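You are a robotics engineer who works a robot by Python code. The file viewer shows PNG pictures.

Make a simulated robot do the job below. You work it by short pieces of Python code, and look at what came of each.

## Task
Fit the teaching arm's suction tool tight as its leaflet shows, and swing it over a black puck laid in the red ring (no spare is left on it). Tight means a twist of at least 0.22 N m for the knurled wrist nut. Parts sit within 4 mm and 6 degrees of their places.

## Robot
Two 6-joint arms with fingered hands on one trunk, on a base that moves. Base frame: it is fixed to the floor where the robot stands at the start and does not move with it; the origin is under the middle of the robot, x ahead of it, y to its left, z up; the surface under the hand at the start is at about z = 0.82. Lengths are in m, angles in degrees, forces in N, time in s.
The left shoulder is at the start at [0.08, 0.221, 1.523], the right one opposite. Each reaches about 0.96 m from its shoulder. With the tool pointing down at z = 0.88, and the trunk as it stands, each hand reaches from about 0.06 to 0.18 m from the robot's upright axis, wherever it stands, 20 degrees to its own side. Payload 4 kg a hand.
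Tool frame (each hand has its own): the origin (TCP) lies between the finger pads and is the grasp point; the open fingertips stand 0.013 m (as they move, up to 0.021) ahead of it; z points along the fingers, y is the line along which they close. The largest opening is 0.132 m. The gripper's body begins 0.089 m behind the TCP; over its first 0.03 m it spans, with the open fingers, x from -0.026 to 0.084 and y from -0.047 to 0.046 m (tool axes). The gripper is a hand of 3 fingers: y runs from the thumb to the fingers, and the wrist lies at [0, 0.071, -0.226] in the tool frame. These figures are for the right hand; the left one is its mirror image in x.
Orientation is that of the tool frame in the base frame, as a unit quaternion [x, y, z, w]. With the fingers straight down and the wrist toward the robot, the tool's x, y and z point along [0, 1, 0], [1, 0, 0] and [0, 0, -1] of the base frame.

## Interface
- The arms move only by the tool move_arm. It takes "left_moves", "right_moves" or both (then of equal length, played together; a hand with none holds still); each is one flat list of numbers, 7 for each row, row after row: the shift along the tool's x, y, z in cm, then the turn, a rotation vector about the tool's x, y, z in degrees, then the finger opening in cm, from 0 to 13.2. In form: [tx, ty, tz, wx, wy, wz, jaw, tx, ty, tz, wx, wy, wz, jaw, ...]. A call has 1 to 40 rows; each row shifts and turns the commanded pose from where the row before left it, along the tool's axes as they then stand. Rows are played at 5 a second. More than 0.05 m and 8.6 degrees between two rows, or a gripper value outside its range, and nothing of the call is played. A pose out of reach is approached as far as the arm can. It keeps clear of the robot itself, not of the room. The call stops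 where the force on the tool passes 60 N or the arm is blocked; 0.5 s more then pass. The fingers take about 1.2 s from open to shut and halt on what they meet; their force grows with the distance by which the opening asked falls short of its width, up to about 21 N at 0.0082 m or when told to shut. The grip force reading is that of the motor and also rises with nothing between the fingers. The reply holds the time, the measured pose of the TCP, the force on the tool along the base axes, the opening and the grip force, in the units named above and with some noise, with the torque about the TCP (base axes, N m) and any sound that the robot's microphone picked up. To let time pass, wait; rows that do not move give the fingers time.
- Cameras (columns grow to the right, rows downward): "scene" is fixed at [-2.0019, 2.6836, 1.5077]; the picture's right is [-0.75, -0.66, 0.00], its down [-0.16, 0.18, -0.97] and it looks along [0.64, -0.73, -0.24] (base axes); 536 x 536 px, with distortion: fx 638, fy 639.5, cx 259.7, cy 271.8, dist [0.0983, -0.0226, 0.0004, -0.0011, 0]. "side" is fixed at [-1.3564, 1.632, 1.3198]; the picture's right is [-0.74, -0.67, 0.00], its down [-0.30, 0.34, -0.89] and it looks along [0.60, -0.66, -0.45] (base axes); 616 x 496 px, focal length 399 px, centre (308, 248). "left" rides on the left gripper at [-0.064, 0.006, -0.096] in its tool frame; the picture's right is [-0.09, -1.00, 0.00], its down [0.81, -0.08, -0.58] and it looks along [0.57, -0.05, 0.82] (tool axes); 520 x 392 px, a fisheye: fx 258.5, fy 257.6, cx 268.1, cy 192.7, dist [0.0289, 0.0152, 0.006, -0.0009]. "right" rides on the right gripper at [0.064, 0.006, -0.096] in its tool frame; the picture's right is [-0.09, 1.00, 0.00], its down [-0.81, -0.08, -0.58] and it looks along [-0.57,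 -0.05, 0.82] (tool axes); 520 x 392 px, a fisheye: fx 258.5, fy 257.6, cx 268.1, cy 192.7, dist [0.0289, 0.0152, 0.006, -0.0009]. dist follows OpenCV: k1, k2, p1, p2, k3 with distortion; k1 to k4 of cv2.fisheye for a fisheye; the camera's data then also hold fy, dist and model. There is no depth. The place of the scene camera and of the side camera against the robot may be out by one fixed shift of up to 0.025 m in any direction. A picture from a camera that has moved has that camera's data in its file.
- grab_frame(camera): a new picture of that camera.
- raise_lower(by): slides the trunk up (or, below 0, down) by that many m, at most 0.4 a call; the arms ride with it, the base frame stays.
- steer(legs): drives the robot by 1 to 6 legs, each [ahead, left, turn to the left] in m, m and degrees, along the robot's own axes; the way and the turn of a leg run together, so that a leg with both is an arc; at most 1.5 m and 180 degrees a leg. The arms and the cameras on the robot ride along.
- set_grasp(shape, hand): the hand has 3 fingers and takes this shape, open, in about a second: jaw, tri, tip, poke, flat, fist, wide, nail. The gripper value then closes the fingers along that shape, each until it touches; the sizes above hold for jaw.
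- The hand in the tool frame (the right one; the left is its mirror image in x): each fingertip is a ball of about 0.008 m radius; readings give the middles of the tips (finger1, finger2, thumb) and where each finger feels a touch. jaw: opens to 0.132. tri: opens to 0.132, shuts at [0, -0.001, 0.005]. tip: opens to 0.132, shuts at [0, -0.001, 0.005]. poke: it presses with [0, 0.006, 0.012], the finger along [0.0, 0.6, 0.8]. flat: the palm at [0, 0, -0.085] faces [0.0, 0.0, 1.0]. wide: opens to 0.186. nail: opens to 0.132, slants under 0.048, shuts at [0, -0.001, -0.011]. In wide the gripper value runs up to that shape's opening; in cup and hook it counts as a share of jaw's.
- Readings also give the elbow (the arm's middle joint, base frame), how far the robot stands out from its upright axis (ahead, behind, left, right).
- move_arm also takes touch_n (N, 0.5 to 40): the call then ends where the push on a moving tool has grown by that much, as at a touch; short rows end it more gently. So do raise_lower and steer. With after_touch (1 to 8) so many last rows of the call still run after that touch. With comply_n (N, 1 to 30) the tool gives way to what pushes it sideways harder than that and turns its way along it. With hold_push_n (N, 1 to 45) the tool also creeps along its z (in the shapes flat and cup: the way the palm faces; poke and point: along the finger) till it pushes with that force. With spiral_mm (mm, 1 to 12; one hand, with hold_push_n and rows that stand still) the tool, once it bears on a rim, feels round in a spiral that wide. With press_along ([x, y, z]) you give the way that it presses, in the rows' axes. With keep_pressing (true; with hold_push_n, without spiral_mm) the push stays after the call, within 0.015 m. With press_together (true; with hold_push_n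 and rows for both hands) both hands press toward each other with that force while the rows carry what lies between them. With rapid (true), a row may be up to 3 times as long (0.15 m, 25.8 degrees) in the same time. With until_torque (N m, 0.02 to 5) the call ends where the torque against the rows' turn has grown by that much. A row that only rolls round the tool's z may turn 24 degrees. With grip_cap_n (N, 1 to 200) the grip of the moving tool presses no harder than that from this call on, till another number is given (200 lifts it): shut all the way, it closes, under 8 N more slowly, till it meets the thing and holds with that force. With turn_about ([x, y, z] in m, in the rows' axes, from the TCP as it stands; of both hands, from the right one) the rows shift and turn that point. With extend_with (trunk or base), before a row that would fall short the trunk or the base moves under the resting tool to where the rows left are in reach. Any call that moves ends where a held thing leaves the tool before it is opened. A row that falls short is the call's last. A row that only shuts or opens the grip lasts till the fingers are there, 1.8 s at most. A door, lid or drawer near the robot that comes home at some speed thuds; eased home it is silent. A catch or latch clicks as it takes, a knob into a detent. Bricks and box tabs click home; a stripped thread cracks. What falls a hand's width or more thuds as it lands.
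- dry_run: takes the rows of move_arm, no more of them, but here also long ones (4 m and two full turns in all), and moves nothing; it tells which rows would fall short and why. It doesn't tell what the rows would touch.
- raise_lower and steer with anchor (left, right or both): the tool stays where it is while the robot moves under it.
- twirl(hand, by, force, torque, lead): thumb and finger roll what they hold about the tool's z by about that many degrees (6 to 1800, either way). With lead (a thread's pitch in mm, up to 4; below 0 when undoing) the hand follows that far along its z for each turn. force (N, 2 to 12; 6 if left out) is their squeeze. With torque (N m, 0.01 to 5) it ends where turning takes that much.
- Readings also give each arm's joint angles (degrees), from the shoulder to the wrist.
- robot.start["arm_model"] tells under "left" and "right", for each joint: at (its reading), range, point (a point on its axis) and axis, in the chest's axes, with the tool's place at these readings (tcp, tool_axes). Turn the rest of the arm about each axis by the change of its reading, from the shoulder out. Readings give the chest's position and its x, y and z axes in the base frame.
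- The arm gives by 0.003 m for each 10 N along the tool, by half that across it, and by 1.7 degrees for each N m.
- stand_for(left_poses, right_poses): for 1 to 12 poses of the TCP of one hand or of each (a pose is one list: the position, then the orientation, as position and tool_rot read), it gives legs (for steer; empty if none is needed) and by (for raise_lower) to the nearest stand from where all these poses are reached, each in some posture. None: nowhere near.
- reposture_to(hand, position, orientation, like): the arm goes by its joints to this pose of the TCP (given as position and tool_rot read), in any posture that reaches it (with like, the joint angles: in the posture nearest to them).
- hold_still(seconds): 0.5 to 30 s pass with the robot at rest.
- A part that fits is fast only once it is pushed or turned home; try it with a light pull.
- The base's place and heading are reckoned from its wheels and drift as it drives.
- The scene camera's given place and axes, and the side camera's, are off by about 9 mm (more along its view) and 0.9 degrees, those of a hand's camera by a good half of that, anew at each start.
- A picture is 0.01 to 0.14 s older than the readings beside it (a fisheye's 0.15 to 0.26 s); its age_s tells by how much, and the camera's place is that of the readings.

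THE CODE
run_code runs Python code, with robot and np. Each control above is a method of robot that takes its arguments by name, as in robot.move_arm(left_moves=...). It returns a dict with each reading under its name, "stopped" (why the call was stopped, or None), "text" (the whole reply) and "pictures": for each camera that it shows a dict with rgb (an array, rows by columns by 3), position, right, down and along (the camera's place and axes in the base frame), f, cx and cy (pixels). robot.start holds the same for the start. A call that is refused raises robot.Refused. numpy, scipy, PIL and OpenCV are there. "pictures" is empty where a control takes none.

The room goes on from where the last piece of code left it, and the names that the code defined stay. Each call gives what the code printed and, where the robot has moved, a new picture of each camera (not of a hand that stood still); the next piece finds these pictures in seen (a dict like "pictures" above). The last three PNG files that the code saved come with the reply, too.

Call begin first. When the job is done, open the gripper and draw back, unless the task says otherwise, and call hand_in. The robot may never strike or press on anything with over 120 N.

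Request:
begin()

```text
The code runs in /workdir/runs/start0.
clock: 0.0
left_position: [0.7076, 0.0609, 0.9868]
left_tool_rot: [0.685, 0.685, 0.125, 0.212]
left_ft_force: [0.5, 0.2, 0.4]
left_torque: [0.0, 0.01, 0.01]
left_opening: 0.1317
left_grip_force: 0.1
left_shape: jaw
left_fingertips: [[-0.0121, 0.0737, 0.0046], [0.013, 0.0731, 0.0049], [0.0007, -0.0745, 0.0044]]
left_joint angles: [-12.7, 36.4, 0.0, 56.3, 9.0, -103.1, 11.5]
left_elbow: [0.3282, 0.1656, 1.2442]
right_position: [0.662, -0.1626, 0.9853]
right_tool_rot: [0.707, 0.707, 0.0, -0.001]
right_ft_force: [-1.4, 0.6, 0.1]
right_torque: [-0.02, -0.03, 0.02]
right_opening: 0.1318
right_grip_force: 0.0
right_shape: jaw
right_fingertips: [[0.0118, 0.0744, 0.004], [-0.012, 0.0746, 0.0051], [-0.0001, -0.0752, 0.0048]]
right_joint angles: [-5.1, 59.7, 0.0, 10.5, 3.5, -109.8, 5.1]
right_elbow: [0.4198, -0.1886, 1.3679]
trunk travel left (down, up): [-0.775, 0.065]
robot x, y, heading: [0.0007, -0.003, 0.0]
stands out: [0.791, 0.29, 0.306, 0.299]
chest position: [0.0061, -0.0005, 1.5222]
chest axes: [[1.0, 0.0, -0.0039], [0.0, 1.0, 0.0002], [0.0039, -0.0002, 1.0]]
at 0 s; pictures: scene, right, left, side
```

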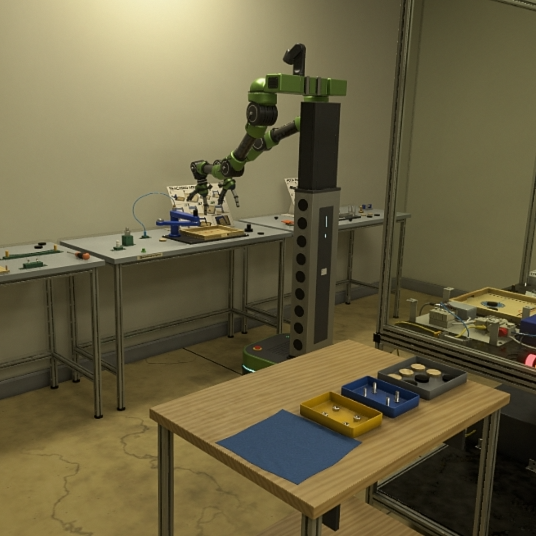

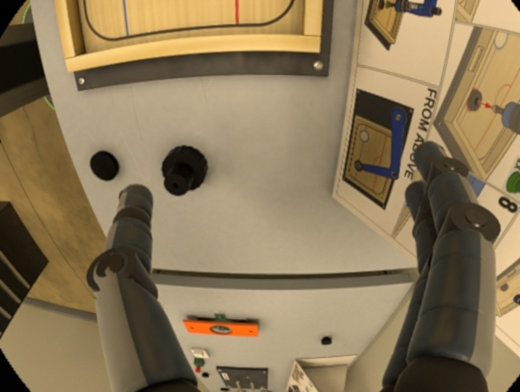

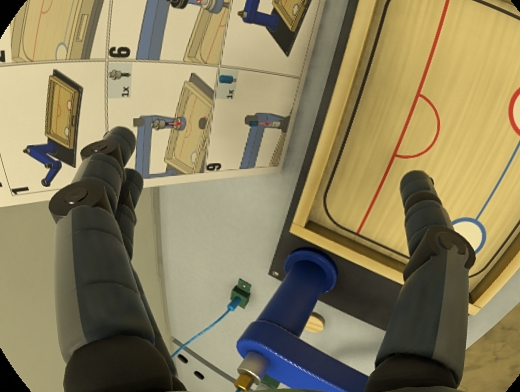

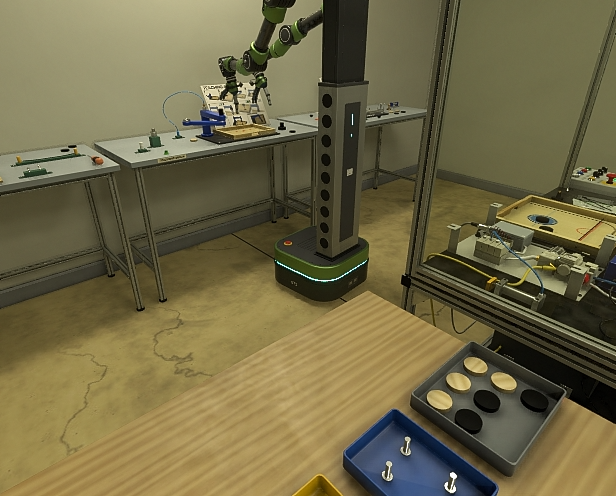

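```python
import numpy as np, cv2, os
from PIL import Image
print(os.getcwd())
st=robot.start
print({k:(v if k not in('pictures','text') else None) for k,v in st.items()})
P=st['pictures']
for k,v in P.items():
    print(k,{a:b for a,b in v.items() if a!='rgb'})
def up(img,box=None,s=3,name='a.png'):
    if box is not None:
        x0,y0,x1,y1=box; img=img[y0:y1,x0:x1]
    im=cv2.resize(np.ascontiguousarray(img),None,fx=s,fy=s,interpolation=cv2.INTER_CUBIC)
    Image.fromarray(im).save(name)
up(P['scene']['rgb'],(100,140,320,290),5,'a.png')
up(P['side']['rgb'],(110,50,320,190),5,'b.png')
up(P['left']['rgb'],None,2.5,'c.png')
```

```text
/workdir/runs/start0
{'stopped': None, 'text': None, 'clock': 0.0, 'left_position': [0.7076, 0.0609, 0.9868], 'left_tool_rot': [0.685, 0.685, 0.125, 0.212], 'left_ft_force': [0.5, 0.2, 0.4], 'left_torque': [0.0, 0.01, 0.01], 'left_opening': 0.1317, 'left_grip_force': 0.1, 'left_shape': 'jaw', 'left_fingertips': [[-0.0121, 0.0737, 0.0046], [0.013, 0.0731, 0.0049], [0.0007, -0.0745, 0.0044]], 'left_joint angles': [-12.7, 36.4, 0.0, 56.3, 9.0, -103.1, 11.5], 'left_elbow': [0.3282, 0.1656, 1.2442], 'right_position': [0.662, -0.1626, 0.9853], 'right_tool_rot': [0.707, 0.707, 0.0, -0.001], 'right_ft_force': [-1.4, 0.6, 0.1], 'right_torque': [-0.02, -0.03, 0.02], 'right_opening': 0.1318, 'right_grip_force': 0.0, 'right_shape': 'jaw', 'right_fingertips': [[0.0118, 0.0744, 0.004], [-0.012, 0.0746, 0.0051], [-0.0001, -0.0752, 0.0048]], 'right_joint angles': [-5.1, 59.7, 0.0, 10.5, 3.5, -109.8, 5.1], 'right_elbow': [0.4198, -0.1886, 1.3679], 'trunk travel left (down, up)': [-0.775, 0.065], 'robot x, y, heading': [0.0007, -0.003, 0.0], 'stands out': [0.791, 0.29, 0.306, 0.299], 'chest position': [0.0061, -0.0005, 1.5222], 'chest axes': [[1.0, 0.0, -0.0039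], [0.0, 1.0, 0.0002], [0.0039, -0.0002, 1.0]], 'pictures': None, 'arm_model': {'left': {'at': [-12.72, 36.36, 0.0, 56.3, 9.05, -103.05, 11.54], 'range': [[-107.0, 107.0], [-66.0, 124.0], [0.0, 0.0], [2.0, 147.0], [-164.0, 164.0], [-115.0, 115.0], [-172.0, 172.0]], 'point': [[0.0737, 0.2211, 0.104], [0.0741, 0.2211, 0.0004], [0.1395, 0.2064, -0.09], [0.3218, 0.1654, -0.2781], [0.4303, 0.1409, -0.3106], [0.6569, 0.0897, -0.2989], [0.6424, 0.0821, -0.367]], 'axis': [[-0.0039, 0.0002, 1.0], [-0.2202, -0.9754, -0.0007], [0.0, 0.0, 0.0], [-0.2202, -0.9754, -0.0007], [-0.9742, 0.22, -0.0501], [-0.2252, -0.9617, 0.1564], [0.2066, 0.1097, 0.9722]], 'slides': [False, False, False, False, False, False, False], 'tcp': [0.7006, 0.0609, -0.5295], 'tool_axes': [[0.0302, 0.9925, -0.1184], [0.882, 0.0293, 0.4704], [0.4703, -0.1186, -0.8745]]}, 'right': {'at': [-5.11, 59.65, 0.0, 10.46, 3.47, -109.83, 5.11], 'range': [[-107.0, 107.0], [-66.0, 124.0], [0.0, 0.0], [2.0, 147.0], [-164.0, 164.0], [-115.0, 115.0], [-172.0, 172.0]], 'point': [[0.0737, -0.2205, 0.1041], [0.0741, -0.2205, 0.0005], [0.171, -0.2119, -0.056], [0.4161, -0.19, -0.1549], [0.5061, -0.182, -0.2275], [0.7242, -0.1626, -0.3058], [0.6795, -0.1626, -0.3597]], 'axis': [[0.0039, -0.0002, -1.0], [0.0891, -0.996, 0.0005], [0.0, 0.0, 0.0], [0.0891, -0.996, 0.0005], [0.9379, 0.0837, -0.3366], [0.0686, -0.996, -0.0565], [-0.638, -0.0003, -0.77]], 'slides': [False, False, False, False, False, False, False], 'tcp': [0.6549, -0.1626, -0.5318], 'tool_axes': [[-0.0001, 1.0, -0.0003], [1.0, 0.0001, 0.0062], [0.0062, -0.0003, -1.0]]}}}
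scene {'position': array([-2.0019,  2.6836,  1.5077]), 'right': array([-0.7542, -0.6566,  0.    ]), 'down': array([-0.1554,  0.1785, -0.9716]), 'along': array([ 0.6379, -0.7328, -0.2366]), 'f': 638.0, 'cx': 259.7, 'cy': 271.8, 'fy': 639.5, 'dist': array([ 0.0983, -0.0226,  0.0004, -0.0011,  0.    ]), 'model': 'radial', 'age_s': 0.075}
right {'position': array([ 0.6693, -0.1001,  1.0815]), 'right': array([ 0.9957, -0.0929, -0.    ]), 'down': array([-0.076 , -0.815 ,  0.5745]), 'along': array([-0.0534, -0.572 , -0.8185]), 'f': 258.5, 'cx': 268.1, 'cy': 192.7, 'fy': 257.6, 'dist': array([ 0.0289,  0.0152,  0.006 , -0.0009]), 'model': 'fisheye', 'age_s': 0.24}
left {'position': array([0.6679, 0.0071, 1.0819]), 'right': array([-0.8847, -0.1206, -0.4504]), 'down': array([-0.3091,  0.8748,  0.3731]), 'along': array([ 0.3491,  0.4692, -0.8112]), 'f': 258.5, 'cx': 268.1, 'cy': 192.7, 'fy': 257.6, 'dist': array([ 0.0289,  0.0152,  0.006 , -0.0009]), 'model': 'fisheye', 'age_s': 0.181}
side {'position': array([-1.3564,  1.632 ,  1.3198]), 'right': array([-0.7436, -0.6686,  0.    ]), 'down': array([-0.3041,  0.3382, -0.8906]), 'along': array([ 0.5955, -0.6622, -0.4548]), 'f': 399.4, 'cx': 308.0, 'cy': 248.0, 'age_s': 0.11}
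at 0 s; pictures: a.png, b.png, c.png
```

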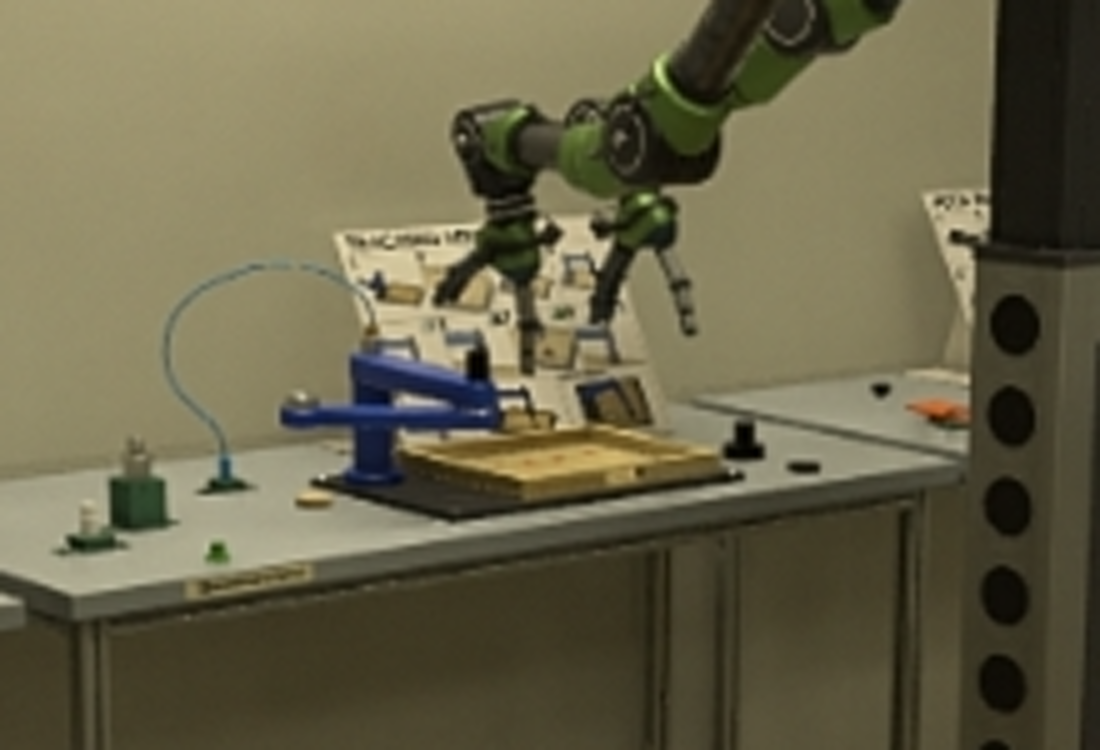

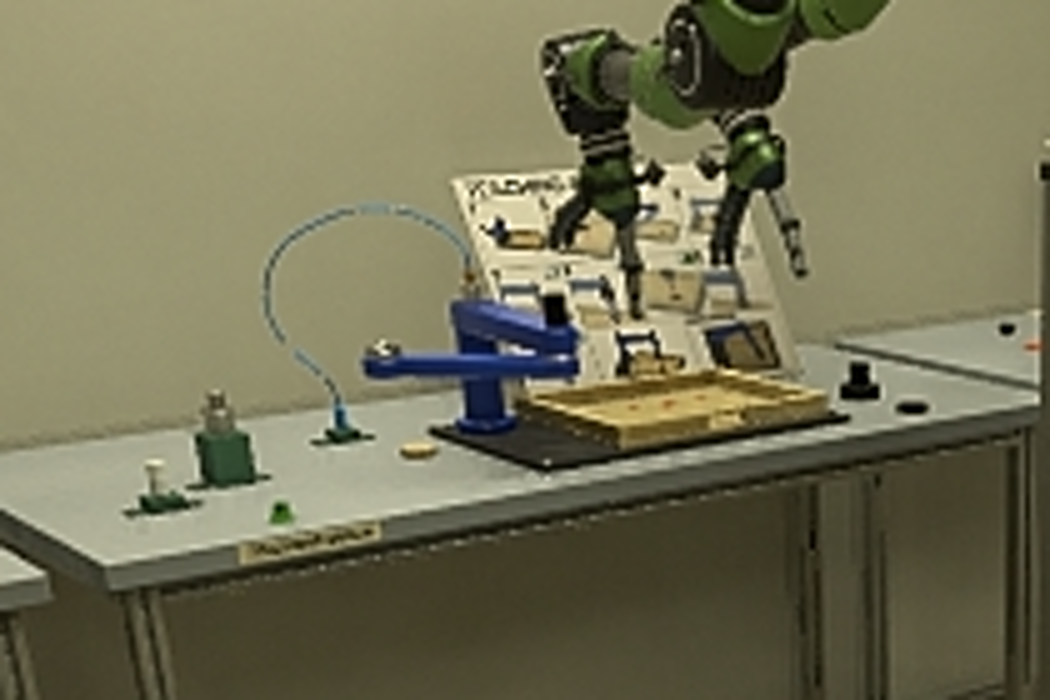

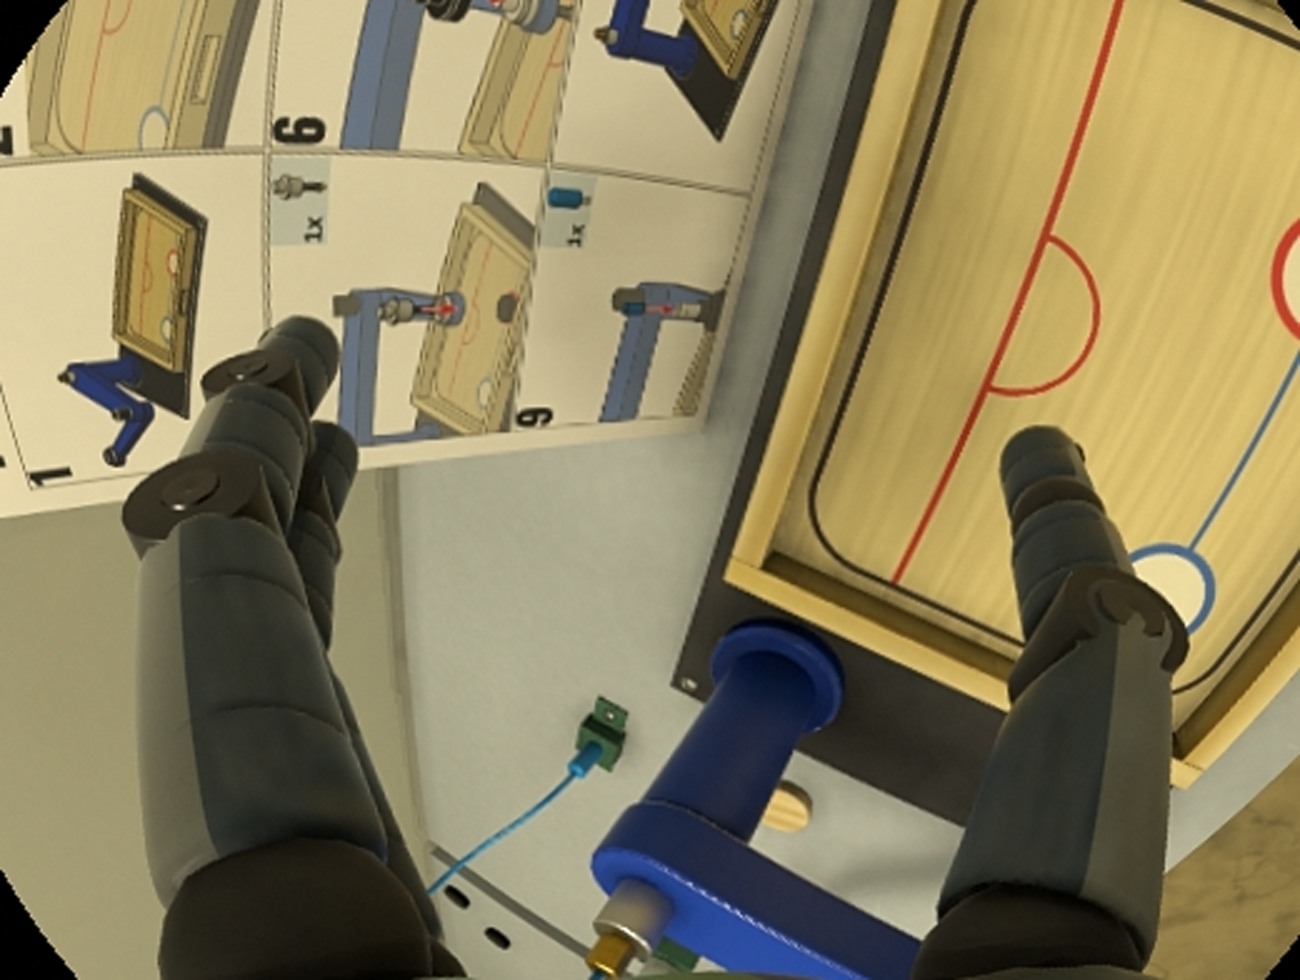

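```python
from scipy.spatial.transform import Rotation as Rot
from scipy.optimize import least_squares
import copy, pickle
S={'last':robot.start}
def upd(r):
    if 'left_position' in r and 'right_position' in r: S['last']=r
    else:
        d=dict(S['last']); d.update(r); S['last']=d
    return r
def pose(h):
    r=S['last']; return np.array(r[h+'_position'],float), Rot.from_quat(r[h+'_tool_rot']).as_matrix()
def camR(c): return np.array([c['right'],c['down'],c['along']],float)
def proj(c,X):
    X=np.atleast_2d(np.asarray(X,float)); Xc=(X-np.array(c['position']))@camR(c).T
    fx=c['f']; fy=c.get('fy',fx)
    if c.get('model')=='fisheye':
        r=np.hypot(Xc[:,0],Xc[:,1]); th=np.arctan2(r,Xc[:,2]); k=c['dist']
        td=th*(1+k[0]*th**2+k[1]*th**4+k[2]*th**6+k[3]*th**8); s=td/np.maximum(r,1e-12)
        return np.c_[fx*Xc[:,0]*s+c['cx'],fy*Xc[:,1]*s+c['cy']]
    x=Xc[:,0]/Xc[:,2]; y=Xc[:,1]/Xc[:,2]
    if 'dist' in c:
        k1,k2,p1,p2,k3=c['dist']; r2=x*x+y*y; s=1+k1*r2+k2*r2**2+k3*r2**3
        x,y=x*s+2*p1*x*y+p2*(r2+2*x*x), y*s+p1*(r2+2*y*y)+2*p2*x*y
    return np.c_[fx*x+c['cx'],fy*y+c['cy']]
def ray(c,uv):
    fx=c['f']; fy=c.get('fy',fx); x=(uv[0]-c['cx'])/fx; y=(uv[1]-c['cy'])/fy
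    if c.get('model')=='fisheye':
        td=np.hypot(x,y); k=c['dist']; th=td
        for i in range(30): th=th-(th*(1+k[0]*th**2+k[1]*th**4+k[2]*th**6+k[3]*th**8)-td)/(1+3*k[0]*th**2+5*k[1]*th**4+7*k[2]*th**6+9*k[3]*th**8)
        d=np.array([np.sin(th)*x/max(td,1e-12),np.sin(th)*y/max(td,1e-12),np.cos(th)])
    else:
        if 'dist' in c:
            p=cv2.undistortPoints(np.array([[[x,y]]],float),np.eye(3),np.array(c['dist'],float))[0,0]; x,y=p
        d=np.array([x,y,1.]); d/=np.linalg.norm(d)
    d=camR(c).T@d
    return np.array(c['position'],float), d/np.linalg.norm(d)
def onz(c,uv,z):
    o,d=ray(c,uv); return o+d*(z-o[2])/d[2]
def tri(obs):
    A=np.zeros((3,3));b=np.zeros(3);rs=[]
    for c,uv in obs:
        o,d=ray(c,uv); M=np.eye(3)-np.outer(d,d); A+=M;b+=M@o; rs.append((o,M))
    X=np.linalg.solve(A,b); return X,[round(float(np.linalg.norm(M@(X-o)))*1000,1) for o,M in rs]
def plane_view(c,O,U,V,w,h,res):
    # O top-left; U right, V down
    nx=int(w/res);ny=int(h/res)
    gx,gy=np.meshgrid(np.arange(nx)*res,np.arange(ny)*res)
    X=np.array(O)+gx.reshape(-1,1)*np.array(U)+gy.reshape(-1,1)*np.array(V)
    uv=proj(c,X).astype(np.float32)
    return cv2.remap(np.ascontiguousarray(c['rgb']),uv[:,0].reshape(ny,nx),uv[:,1].reshape(ny,nx),cv2.INTER_CUBIC)
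def top(c,z,x0,x1,y0,y1,res=0.0005,name=None,grid=0.05,gam=1.0):
    im=plane_view(c,[x1,y1,z],[0,-1,0],[-1,0,0],y1-y0,x1-x0,res)
    if gam!=1: im=(255*(im/255.)**gam).astype(np.uint8)
    if grid:
        for x in np.arange(np.ceil(x0/grid-1e-9)*grid,x1+1e-9,grid):
            r=int(round((x1-x)/res)); cv2.line(im,(0,r),(12,r),(255,0,255),1); cv2.putText(im,'%.3f'%x,(14,r+4),0,0.4,(255,0,255),1)
            for y in np.arange(np.ceil(y0/grid-1e-9)*grid,y1+1e-9,grid):
                q=int(round((y1-y)/res)); cv2.drawMarker(im,(q,r),(255,0,255),cv2.MARKER_CROSS,7,1)
        for y in np.arange(np.ceil(y0/grid-1e-9)*grid,y1+1e-9,grid):
            q=int(round((y1-y)/res)); cv2.putText(im,'%.3f'%y,(q-18,12),0,0.4,(255,0,255),1)
    if name: Image.fromarray(im).save(name)
    return im
def vcam(c,target,fov=60,n=900,upv=(0,0,1),name=None,gam=1.0):
    o=np.array(c['position'],float); a=np.array(target,float)-o; a/=np.linalg.norm(a)
    r=np.cross(a,upv); r/=np.linalg.norm(r); d=np.cross(a,r); w=2*np.tan(np.radians(fov/2))
    im=plane_view(c,o+a-r*w/2-d*w/2,r,d,w+1e-9,w+1e-9,w/n)
    if gam!=1: im=(255*(im/255.)**gam).astype(np.uint8)
    if name: Image.fromarray(im).save(name)
    return dict(rgb=im,position=o,right=r,down=d,along=a,f=n/w,cx=n/2,cy=n/2)
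def up(img,box=None,s=3,name='a.png',gam=1.0):
    if isinstance(img,dict): img=img['rgb']
    if box is not None:
        x0,y0,x1,y1=box; img=img[y0:y1,x0:x1]
    im=cv2.resize(np.ascontiguousarray(img),None,fx=s,fy=s,interpolation=cv2.INTER_CUBIC)
    if gam!=1: im=(255*(im/255.)**gam).astype(np.uint8)
    if name: Image.fromarray(im).save(name)
    return im
# arm model
AM=robot.start['arm_model']
def chest():
    r=S['last']; return np.array(r['chest position']), np.array(r['chest axes']).T
def fk(h,q,pts=False):
    m=AM[h]; R=np.eye(3); t=np.zeros(3); out=[]
    for i in range(7):
        a=np.array(m['axis'][i]); p=np.array(m['point'][i]); out.append(R@p+t)
        if np.linalg.norm(a)<.5: continue
        Ri=Rot.from_rotvec(a/np.linalg.norm(a)*np.radians(q[i]-m['at'][i])).as_matrix()
        t=t+R@(p-Ri@p); R=R@Ri
    c,C=chest()
    P=c+C@(R@np.array(m['tcp'])+t); Rt=C@R@np.array(m['tool_axes']).T
    if pts: return P,Rt,[c+C@o for o in out]
    return P,Rt
def ik(h,P,R,q0=None):
    q0=np.array(S['last'][h+'_joint angles'] if q0 is None else q0,float); idx=[0,1,3,4,5,6]
    rg=np.array(AM[h]['range'])[idx]
    def f(x):
        q=np.zeros(7);q[idx]=x; p,r=fk(h,q)
        return np.r_[(p-P)*1000,np.degrees(Rot.from_matrix(r@R.T).as_rotvec())*3]
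    s=least_squares(f,np.clip(q0[idx],rg[:,0]+.01,rg[:,1]-.01),bounds=(rg[:,0],rg[:,1]))
    q=np.zeros(7);q[idx]=s.x
    return q.round(1),round(float(np.linalg.norm(s.fun)),1)
np.set_printoptions(precision=4,suppress=True,linewidth=160)
for h in('left','right'): print(fk(h,S['last'][h+'_joint angles']),pose(h))
P0=robot.start['pictures']
top(P0['left'],0.82,0.45,1.0,-0.1,0.5,0.0006,'a.png')
top(P0['right'],0.82,0.45,1.0,-0.5,0.1,0.0006,'b.png')
print(tri([(P0['scene'],(100+335/5,140+232/5)),(P0['side'],(110+452/5,50+178/5))]))
print(onz(P0['left'],(703/2.5,430/2.5),.82),onz(P0['right'],(334,198),.82))
```

```text
(array([0.7049, 0.0608, 0.9904]), array([[ 0.0302,  0.8838,  0.4669],
       [ 0.9926,  0.0285, -0.118 ],
       [-0.1176,  0.4671, -0.8764]])) (array([0.7076, 0.0609, 0.9868]), array([[ 0.0293,  0.8863,  0.4621],
       [ 0.9924,  0.0293, -0.1193],
       [-0.1193,  0.4621, -0.8787]]))
(array([ 0.6598, -0.1629,  0.9885]), array([[ 0.0001,  1.    ,  0.0043],
       [ 1.    , -0.0002,  0.0007],
       [ 0.0007,  0.0043, -1.    ]])) (array([ 0.662 , -0.1626,  0.9853]), array([[ 0.    ,  1.    , -0.0014],
       [ 1.    ,  0.    ,  0.0014],
       [ 0.0014, -0.0014, -1.    ]]))
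(array([ 1.2736, -0.1396,  1.0522]), [2.6, 2.6])
[0.7676 0.1261 0.82  ] [ 0.7354 -0.299   0.82  ]
at 0 s; pictures: a.png, b.png
```

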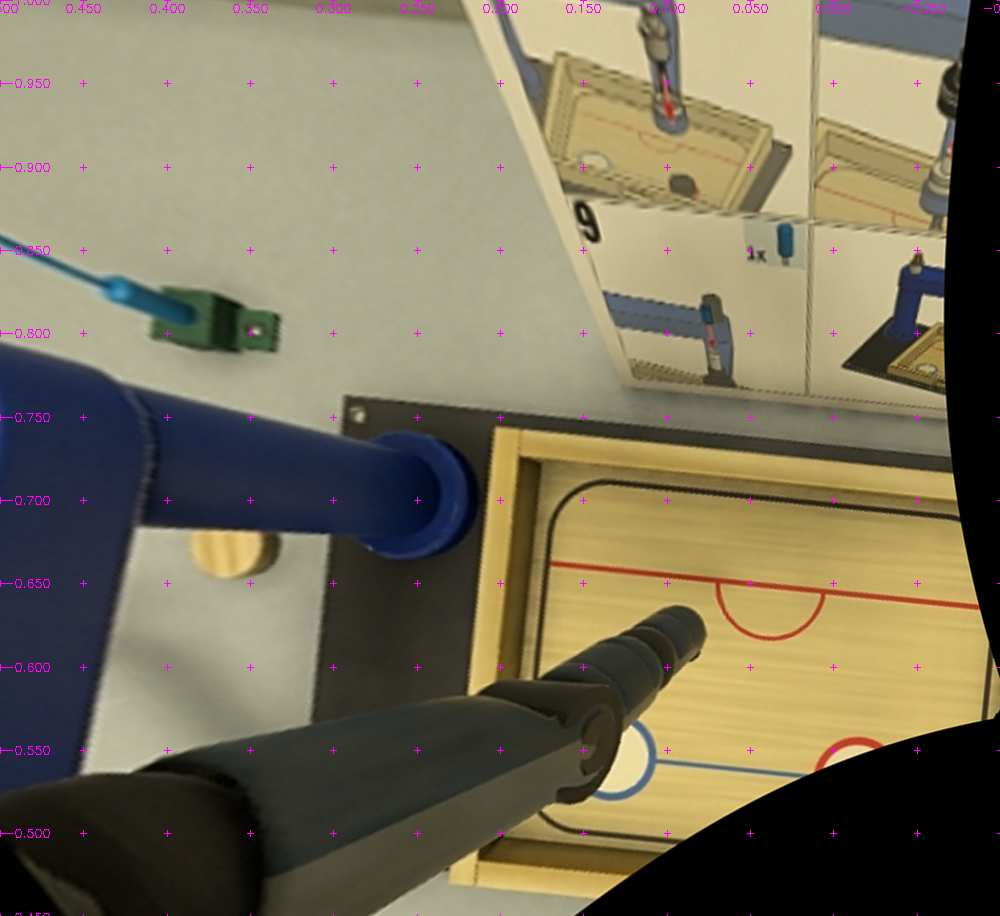

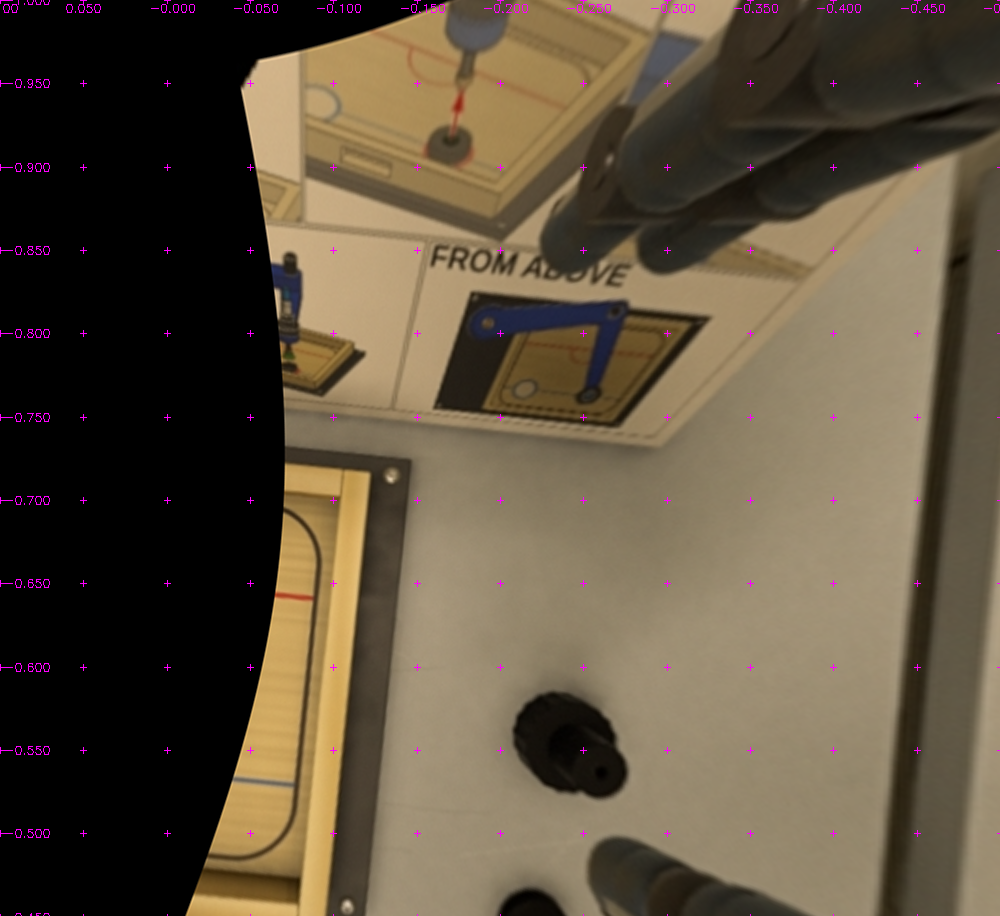

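```python
JAW={'left':13.2,'right':13.2}
def rows_to(p0,R0,p1,R1,j0,j1,step=0.03,ang=7.0,n=None):
    rv=Rot.from_matrix(R0.T@R1).as_rotvec(); d=np.array(p1)-p0
    if n is None: n=int(max(1,np.ceil(np.linalg.norm(d)/step),np.ceil(np.degrees(np.linalg.norm(rv))/ang)))
    rows=[]
    for i in range(n):
        Ri=R0@Rot.from_rotvec(rv*i/n).as_matrix()
        rows.append(list(Ri.T@d/n*100)+list(np.degrees(rv/n))+[j1])
    return rows
def flat(rows): return [float(x) for r in rows for x in r]
def show(r,hs=('left','right')):
    s='t=%.1f stopped=%s'%(r.get('clock',-1),r.get('stopped'))
    for h in hs:
        if h+'_position' in r:
            s+='\n %s p=%s q=%s F=%s T=%s open=%s grip=%s J=%s'%(h,r[h+'_position'],r[h+'_tool_rot'],r[h+'_ft_force'],r[h+'_torque'],r[h+'_opening'],r[h+'_grip_force'],r.get(h+'_joint angles'))
    known=set(robot.start.keys())
    ex={k:v for k,v in r.items() if k not in known}
    if ex: s+='\n extra: %s'%ex
    print(s)
def mv(h,rows,quiet=False,**kw):
    r=upd(robot.move_arm(**{h+'_moves':flat(rows)},**kw)); JAW[h]=rows[-1][6]
    if not quiet or r['stopped']: show(r,(h,))
    return r
def goto(h,p=None,R=None,jaw=None,step=0.03,ang=7.0,quiet=False,n=None,**kw):
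    p0,R0=pose(h); p=p0 if p is None else np.array(p,float); R=R0 if R is None else R
    j=JAW[h] if jaw is None else jaw
    rows=rows_to(p0,R0,p,R,JAW[h],j,step,ang,n)
    while rows:
        r=mv(h,rows[:40],quiet or len(rows)>40,**kw); rows=rows[40:]
        if r['stopped']: break
    return r
def shift(h,d,jaw=None,step=0.03,quiet=False,n=None,**kw):
    p0,R0=pose(h); return goto(h,p0+np.array(d,float),R0,jaw,step,quiet=quiet,n=n,**kw)
def dry(h,p,R):
    p0,R0=pose(h); rows=rows_to(p0,R0,np.array(p,float),R,0,JAW[h],0.04,8)
    return robot.dry_run(**{h+'_moves':flat(rows)})['text']
RD=np.array([[0,1,0],[1,0,0],[0,0,-1.]]).T
def Rz(a): return Rot.from_euler('z',a,degrees=True).as_matrix()
def Rx(a): return Rot.from_euler('x',a,degrees=True).as_matrix()
def Ry(a): return Rot.from_euler('y',a,degrees=True).as_matrix()
def ori(yaw=0,pitch=0,roll=0):
    # pitch>0: fingers lean ahead (toward tool y); yaw about base z; roll about the tool z
    return Rz(yaw)@Ry(-pitch)@RD@Rz(roll)
CAMP={'right':np.array([.064,.006,-.096]),'left':np.array([-.064,.006,-.096])}
CAMA={'right':np.array([-.57,-.05,.82]),'left':np.array([.57,-.05,.82])}
def grab(c):
    r=robot.grab_frame(camera=c); return r['pictures'][c]
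for yaw,pit in[(0,60),(20,60),(30,60),(30,45),(40,45),(60,30),(90,0)]:
    R=ori(yaw,pit)
    print(yaw,pit,R@CAMA['right'],R@CAMP['right'],ik('right',np.array([0.66,-0.12,1.0]),R))
print(dry('right',[0.66,-0.12,1.0],ori(30,55)))
```

```text
0 60 [ 0.6851 -0.57   -0.4533] [-0.0801  0.064   0.0532] (array([-13.5,   7.7,   0. ,  91.6,  -4.7, -79.9,  13.6]), 0.0)
20 60 [ 0.8388 -0.3013 -0.4533] [-0.0972  0.0327  0.0532] (array([ -6.1,   7.8,   0. ,  91.6,   4.8, -79.9, -13.9]), 0.0)
30 60 [ 0.8783 -0.1511 -0.4533] [-0.1014  0.0154  0.0532] (array([ -2.7,   9.3,   0. ,  89.6,   9.1, -81.1, -27.3]), 0.0)
30 45 [ 0.7565 -0.2214 -0.6152] [-0.0871  0.0236  0.0721] (array([ -5.4,  16.8,   0. ,  85.4,   2.1, -97.6, -24.2]), 0.0)
40 45 [ 0.7835 -0.0867 -0.6152] [-0.0899  0.0081  0.0721] (array([ -3.5,  18.4,   0. ,  83.2,   3. , -97.5, -36. ]), 0.0)
60 30 [ 0.677   0.0326 -0.7351] [-0.0768 -0.0051  0.0861] (array([  -5.8,   28.7,    0. ,   70.8,   -8.4, -105.2,  -56. ]), 0.0)
90 0 [ 0.57 -0.05 -0.82] [-0.064  0.006  0.096] (array([-16.7,  63.6,   0. ,   2. , -38.3, -88.2, -64.4]), 26.9)
right hand would fall short: row 1, 2, 3, 4, 5, 6, 7, 8 (row 1: joint 3 at its end (1 is at the shoulder); short by 0.005 m and 7.0 degrees; another posture of the arm reaches the last pose; with extend_with the robot looks for a place from which the rows are in reach)
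right fingertips at the last pose, as now bent (base frame): [[0.69, -0.087, 1.06], [0.702, -0.108, 1.06], [0.622, -0.14, 0.939]]
at 0 s; pictures: scene, side
```

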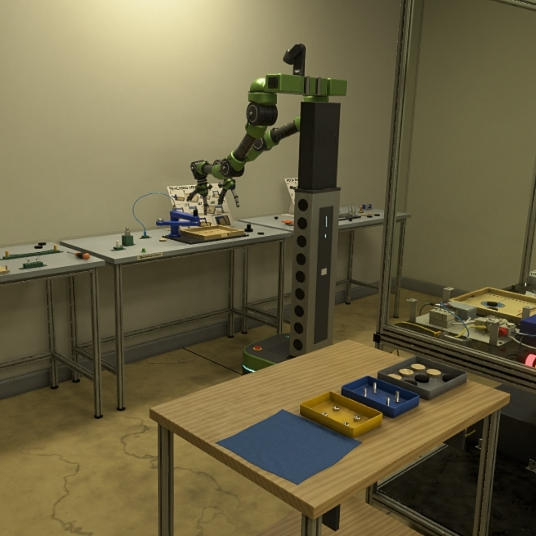

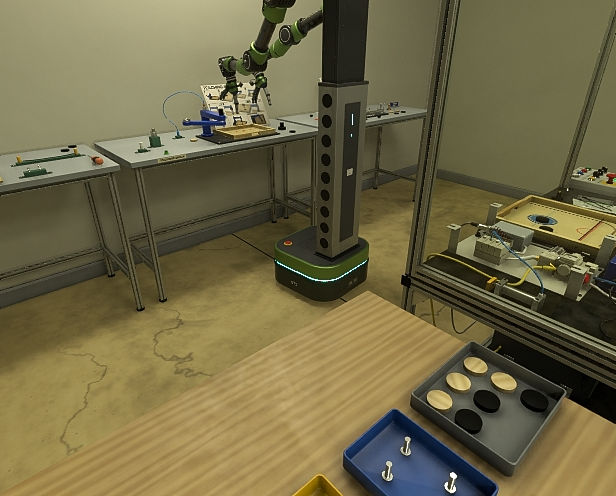

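```python
def chk(h,way,verbose=False,q0=None,start=None):
    p0,R0=pose(h) if start is None else start
    q=S['last'][h+'_joint angles'] if q0 is None else q0; worst=0; out=[]
    for p1,R1 in way:
        p1=np.array(p1,float); rv=Rot.from_matrix(R0.T@R1).as_rotvec()
        n=int(max(1,np.ceil(np.linalg.norm(p1-p0)/.03),np.ceil(np.degrees(np.linalg.norm(rv))/8)))
        w=0
        for i in range(1,n+1):
            q,e=ik(h,p0+(p1-p0)*i/n,R0@Rot.from_rotvec(rv*i/n).as_matrix(),q); w=max(w,e)
            if verbose: print(q,e)
        out.append((q.tolist(),w)); p0,R0=p1,R1
    return out
print(chk('right',[([0.66,-0.12,1.0],ori(30,55))],True))
print(chk('right',[([0.70,-0.16,1.0],ori(0,20)),([0.66,-0.12,1.0],ori(30,55))],True))
print(chk('left',[([0.62,0.10,1.08],ori(-10,55))],True))
```

```text
[  -5.4   63.6    0.     2.     2.5 -102.1    1.1] 12.2
[ -5.6  63.5   0.    2.    1.8 -99.7  -2.8] 28.7
[ -5.6  63.4   0.    2.    1.5 -97.1  -7.1] 44.9
[ -5.3  63.3   0.    2.    1.7 -94.2 -11.9] 60.7
[ -4.6  63.    0.    2.    2.6 -91.  -17.8] 76.0
[ -3.3  62.4   0.    2.    4.7 -87.2 -25.5] 90.3
[ -1.   61.3   0.    2.    9.  -82.3 -36.2] 102.9
[  2.5  59.1   0.    2.   17.2 -75.5 -51.6] 112.5
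[([2.5, 59.1, 0.0, 2.0, 17.2, -75.5, -51.6], 112.5)]
[  -5.3   64.1    0.     2.     3.  -101.     4.9] 6.1
[ -5.5  64.6   0.    2.    2.5 -97.5   5.2] 16.4
[ -5.7  65.    0.    2.    2.  -93.8   5.5] 26.4
[ -5.8  64.6   0.    2.    1.5 -92.2   0.4] 43.5
[ -5.6  64.2   0.    2.    1.6 -90.4  -5.6] 60.0
[ -4.9  63.6   0.    2.    2.4 -88.2 -12.9] 75.9
[ -3.5  62.9   0.    2.    4.6 -85.3 -22.2] 90.5
[ -1.1  61.6   0.    2.    9.1 -81.3 -34.7] 103.2
[  2.5  59.1   0.    2.   17.2 -75.5 -51.6] 112.5
[([-5.7, 65.0, 0.0, 2.0, 2.0, -93.8, 5.5], 26.4), ([2.5, 59.1, 0.0, 2.0, 17.2, -75.5, -51.6], 112.5)]
[ -12.9   29.4    0.    69.8    7.  -104.9   10.4] 0.0
[ -13.1   23.     0.    81.9    4.9 -105.5    8.9] 0.0
[ -13.3   17.4    0.    92.     2.8 -104.8    7.2] 0.0
[ -13.5   12.1    0.   100.7    0.9 -103.1    5.2] 0.0
[ -13.5    7.1    0.   108.3   -0.9 -100.4    3.2] 0.0
[([-13.5, 7.1, 0.0, 108.3, -0.9, -100.4, 3.2], 0)]
at 0 s; pictures: none, as the robot has not moved
```

```python
r=goto('left',[0.60,0.14,1.12],ori(-10,50))
def jpath(h,q1,n=8):
    q0=np.array(S['last'][h+'_joint angles'])
    for s in np.linspace(0,1,n+1):
        p,R=fk(h,q0+(np.array(q1)-q0)*s)
        print(round(s,2),p,p+R@[0,.075,.005],p+R@[0,-.075,.005])
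Pt=np.array([0.62,-0.16,1.04]);Rt=ori(25,50)
q1,e=ik('right',Pt,Rt,[-3,10,0,90,9,-81,-27]);print(q1,e);jpath('right',q1)
```

```text
t=2.8 stopped=None
 left p=[0.598, 0.1402, 1.1206] q=[0.695, 0.581, 0.273, 0.323] F=[-0.3, 0.2, -0.4] T=[-0.02, -0.01, 0.01] open=0.1317 grip=0.2 J=[-8.7, 8.2, 0.0, 116.8, -0.1, -114.9, -1.4]
 extra: {"left joints allow a turn about the tool's z of": [160.0, -170.0]}
[  -0.9    8.2    0.   101.7    4.2 -100.8  -23. ] 0.0
0.0 [ 0.6576 -0.1628  0.989 ] [ 0.7326 -0.1627  0.9842] [ 0.5826 -0.1628  0.9839]
0.12 [ 0.6742 -0.1609  0.9733] [ 0.7493 -0.1579  0.9765] [ 0.6002 -0.1633  0.9602]
0.25 [ 0.6848 -0.1597  0.9638] [ 0.7589 -0.1539  0.9752] [ 0.6128 -0.1645  0.9426]
0.38 [ 0.6892 -0.1591  0.9606] [ 0.7612 -0.1506  0.9802] [ 0.6202 -0.1663  0.9316]
0.5 [ 0.6874 -0.159   0.9638] [ 0.7564 -0.1477  0.9914] [ 0.6224 -0.1685  0.9273]
0.62 [ 0.6794 -0.1592  0.9735] [ 0.7443 -0.1452  1.0087] [ 0.6193 -0.1709  0.9299]
0.75 [ 0.6653 -0.1595  0.9895] [ 0.7252 -0.1429  1.0318] [ 0.6111 -0.1736  0.9394]
0.88 [ 0.6455 -0.1598  1.0117] [ 0.6994 -0.1405  1.0604] [ 0.5979 -0.1762  0.9559]
1.0 [ 0.62   -0.16    1.0398] [ 0.6672 -0.138   1.0941] [ 0.5798 -0.1787  0.9792]
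at 3 s; pictures: scene, left, side
```

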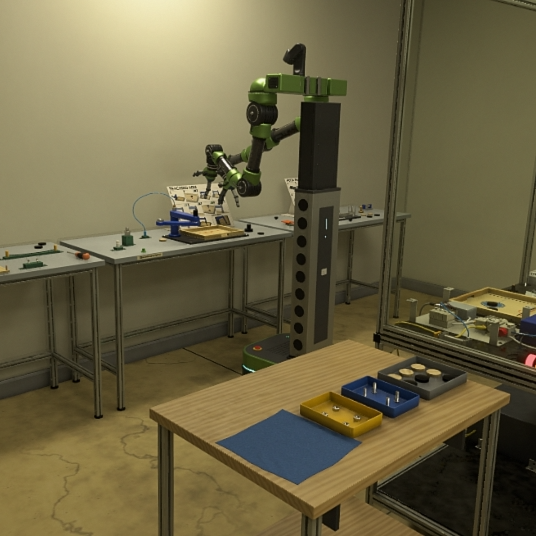

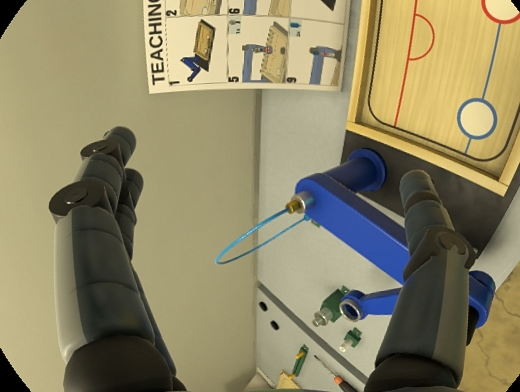

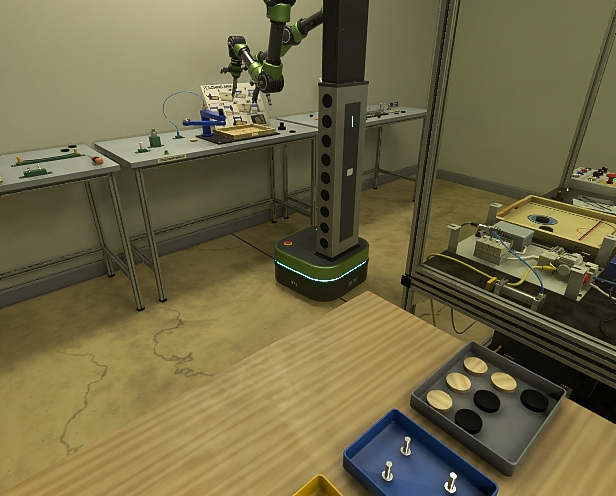

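```python
L1=seen['left']; up(L1,(130,0,390,196),5,'a.png'); up(P0['left'],(0,0,340,230),4,'b.png'); up(L1,(200,130,520,392),4,'c.png')
```

```text
at 3 s; pictures: a.png, b.png, c.png
```

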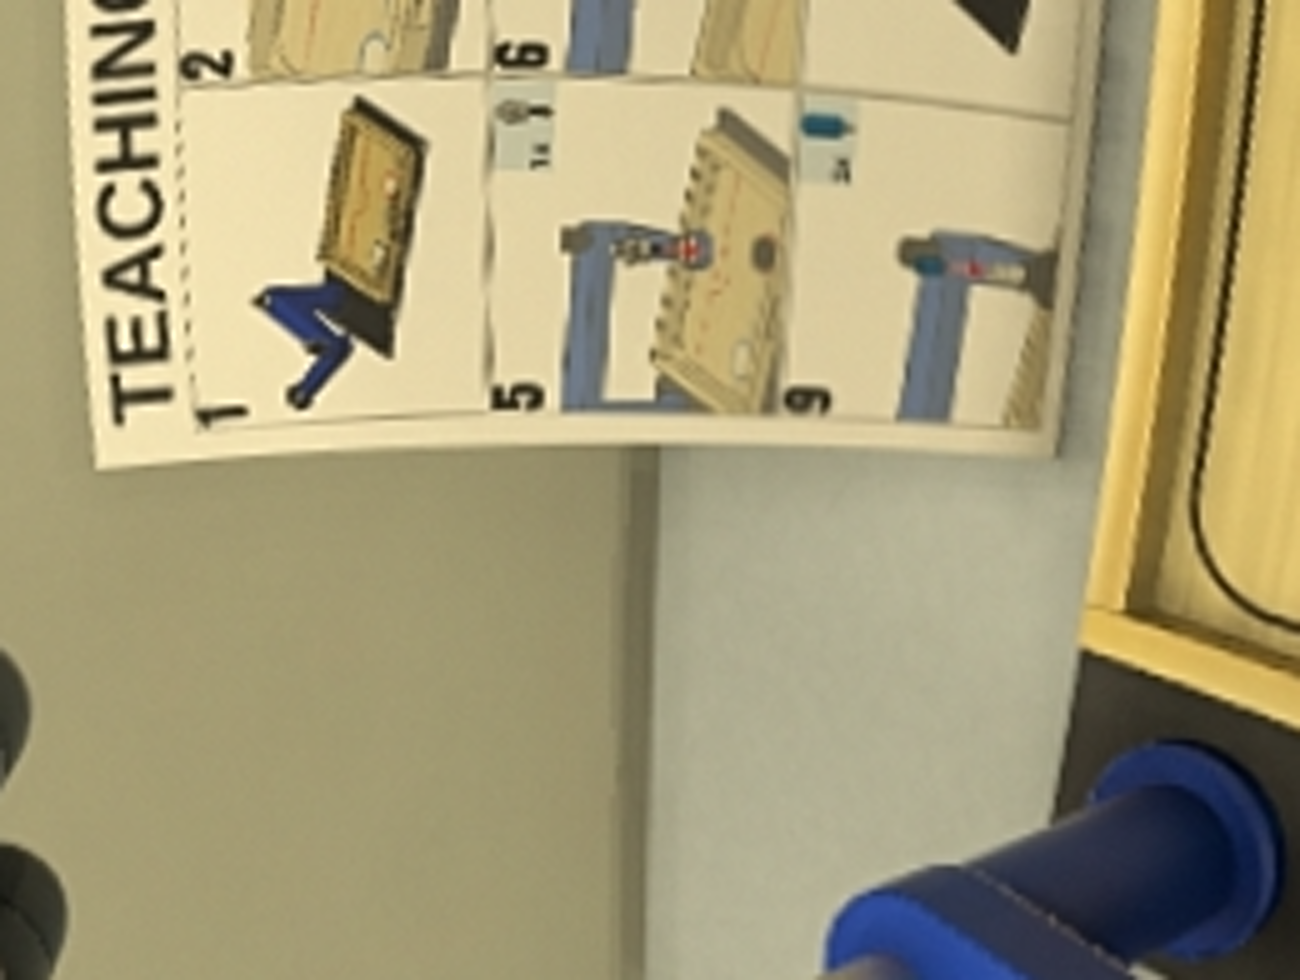

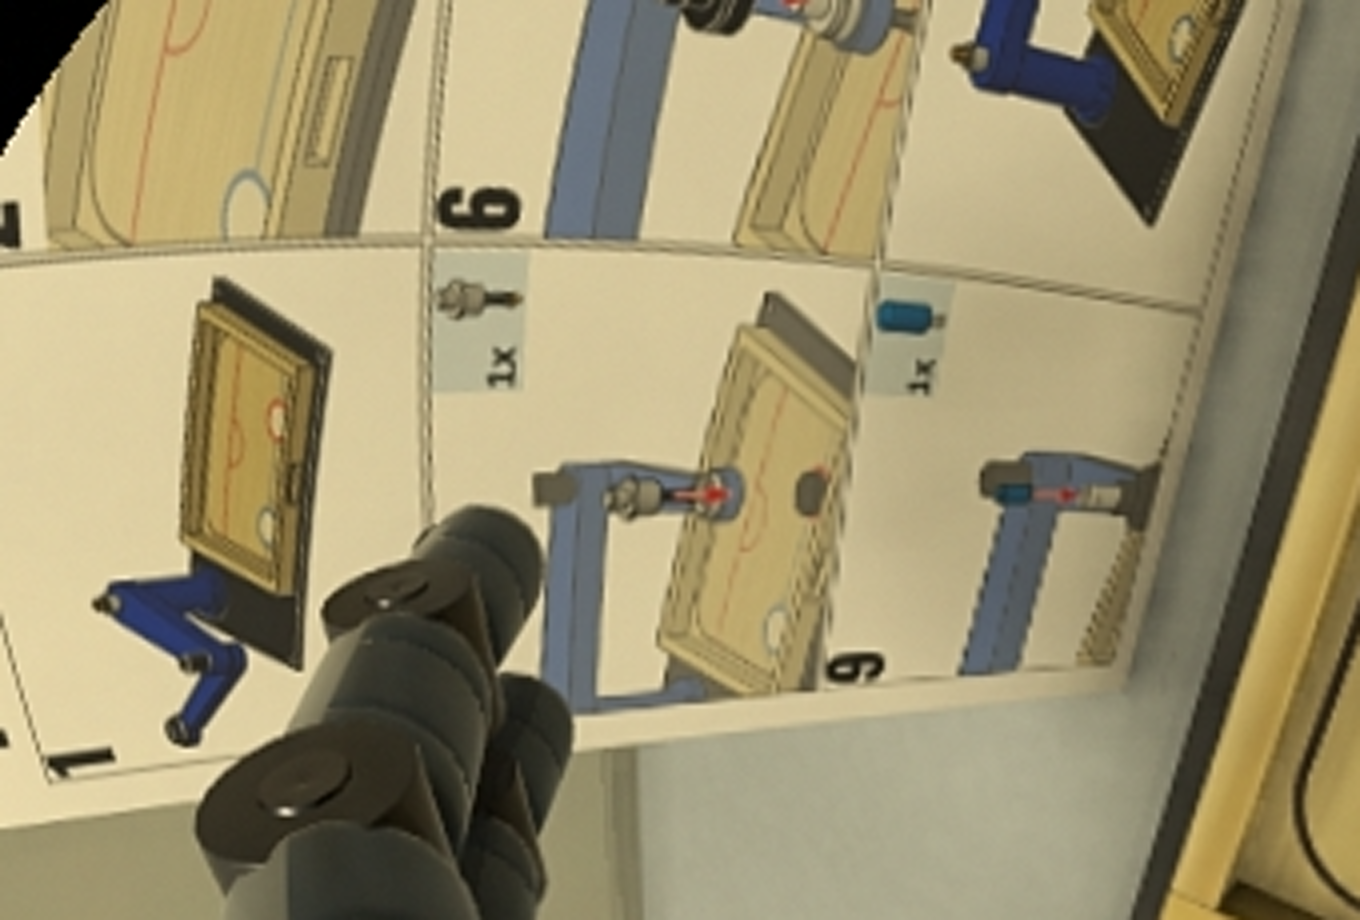

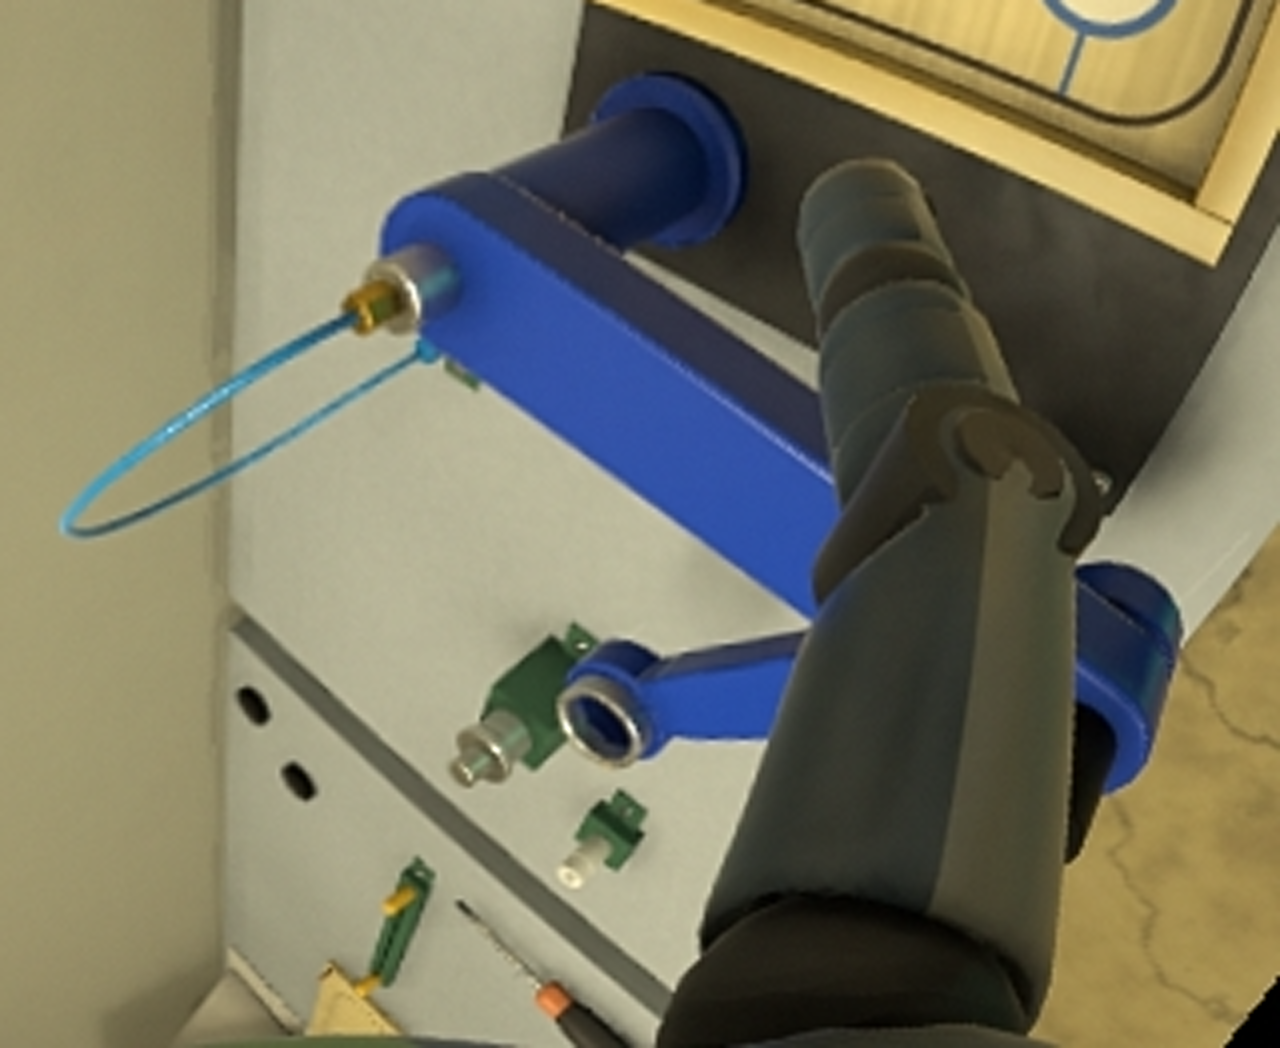

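```python
L0=P0['left']
def A(u,v): return (130+(u+.5)/5-.5,(v+.5)/5-.5)
def B(u,v): return ((u+.5)/4-.5,(v+.5)/4-.5)
def Cc(u,v): return (200+(u+.5)/4-.5,130+(v+.5)/4-.5)
pts={}
for n,a,b in [('bl',(1056,458),(1125,690)),('1corner',(198,430),(50,783)),('x56',(487,76),(429,243)),('x9',(797,89),(877,265)),('x9b',(1068,121),(1198,314))]:
    pts[n],e=tri([(L1,A(*a)),(L0,B(*b))]); print(n,pts[n],e)
print('brass',tri([(L1,Cc(365,308)),(L0,(605/2.5,965/2.5))]))
print('rim corner',tri([(L1,A(1082,646)),(L0,(724/2.5,580/2.5))]))
print('rim corner2',tri([(L1,Cc(1215,265)),(L0,(1188/2.5,788/2.5))]))
```

```text
bl [0.7668 0.1251 0.8215] [0.8, 0.8]
1corner [0.8986 0.1025 1.0556] [0.8, 0.8]
x56 [0.8458 0.0076 0.981 ] [0.1, 0.1]
x9 [0.8038 0.0115 0.9029] [0.4, 0.4]
x9b [0.7597 0.0157 0.8295] [0.7, 0.7]
brass (array([0.6995, 0.241 , 1.0044]), [1.2, 1.2])
rim corner (array([0.7332, 0.179 , 0.8514]), [1.1, 1.1])
rim corner2 (array([0.4939, 0.2015, 0.8534]), [0.1, 0.1])
at 3 s; pictures: none, as the robot has not moved
```

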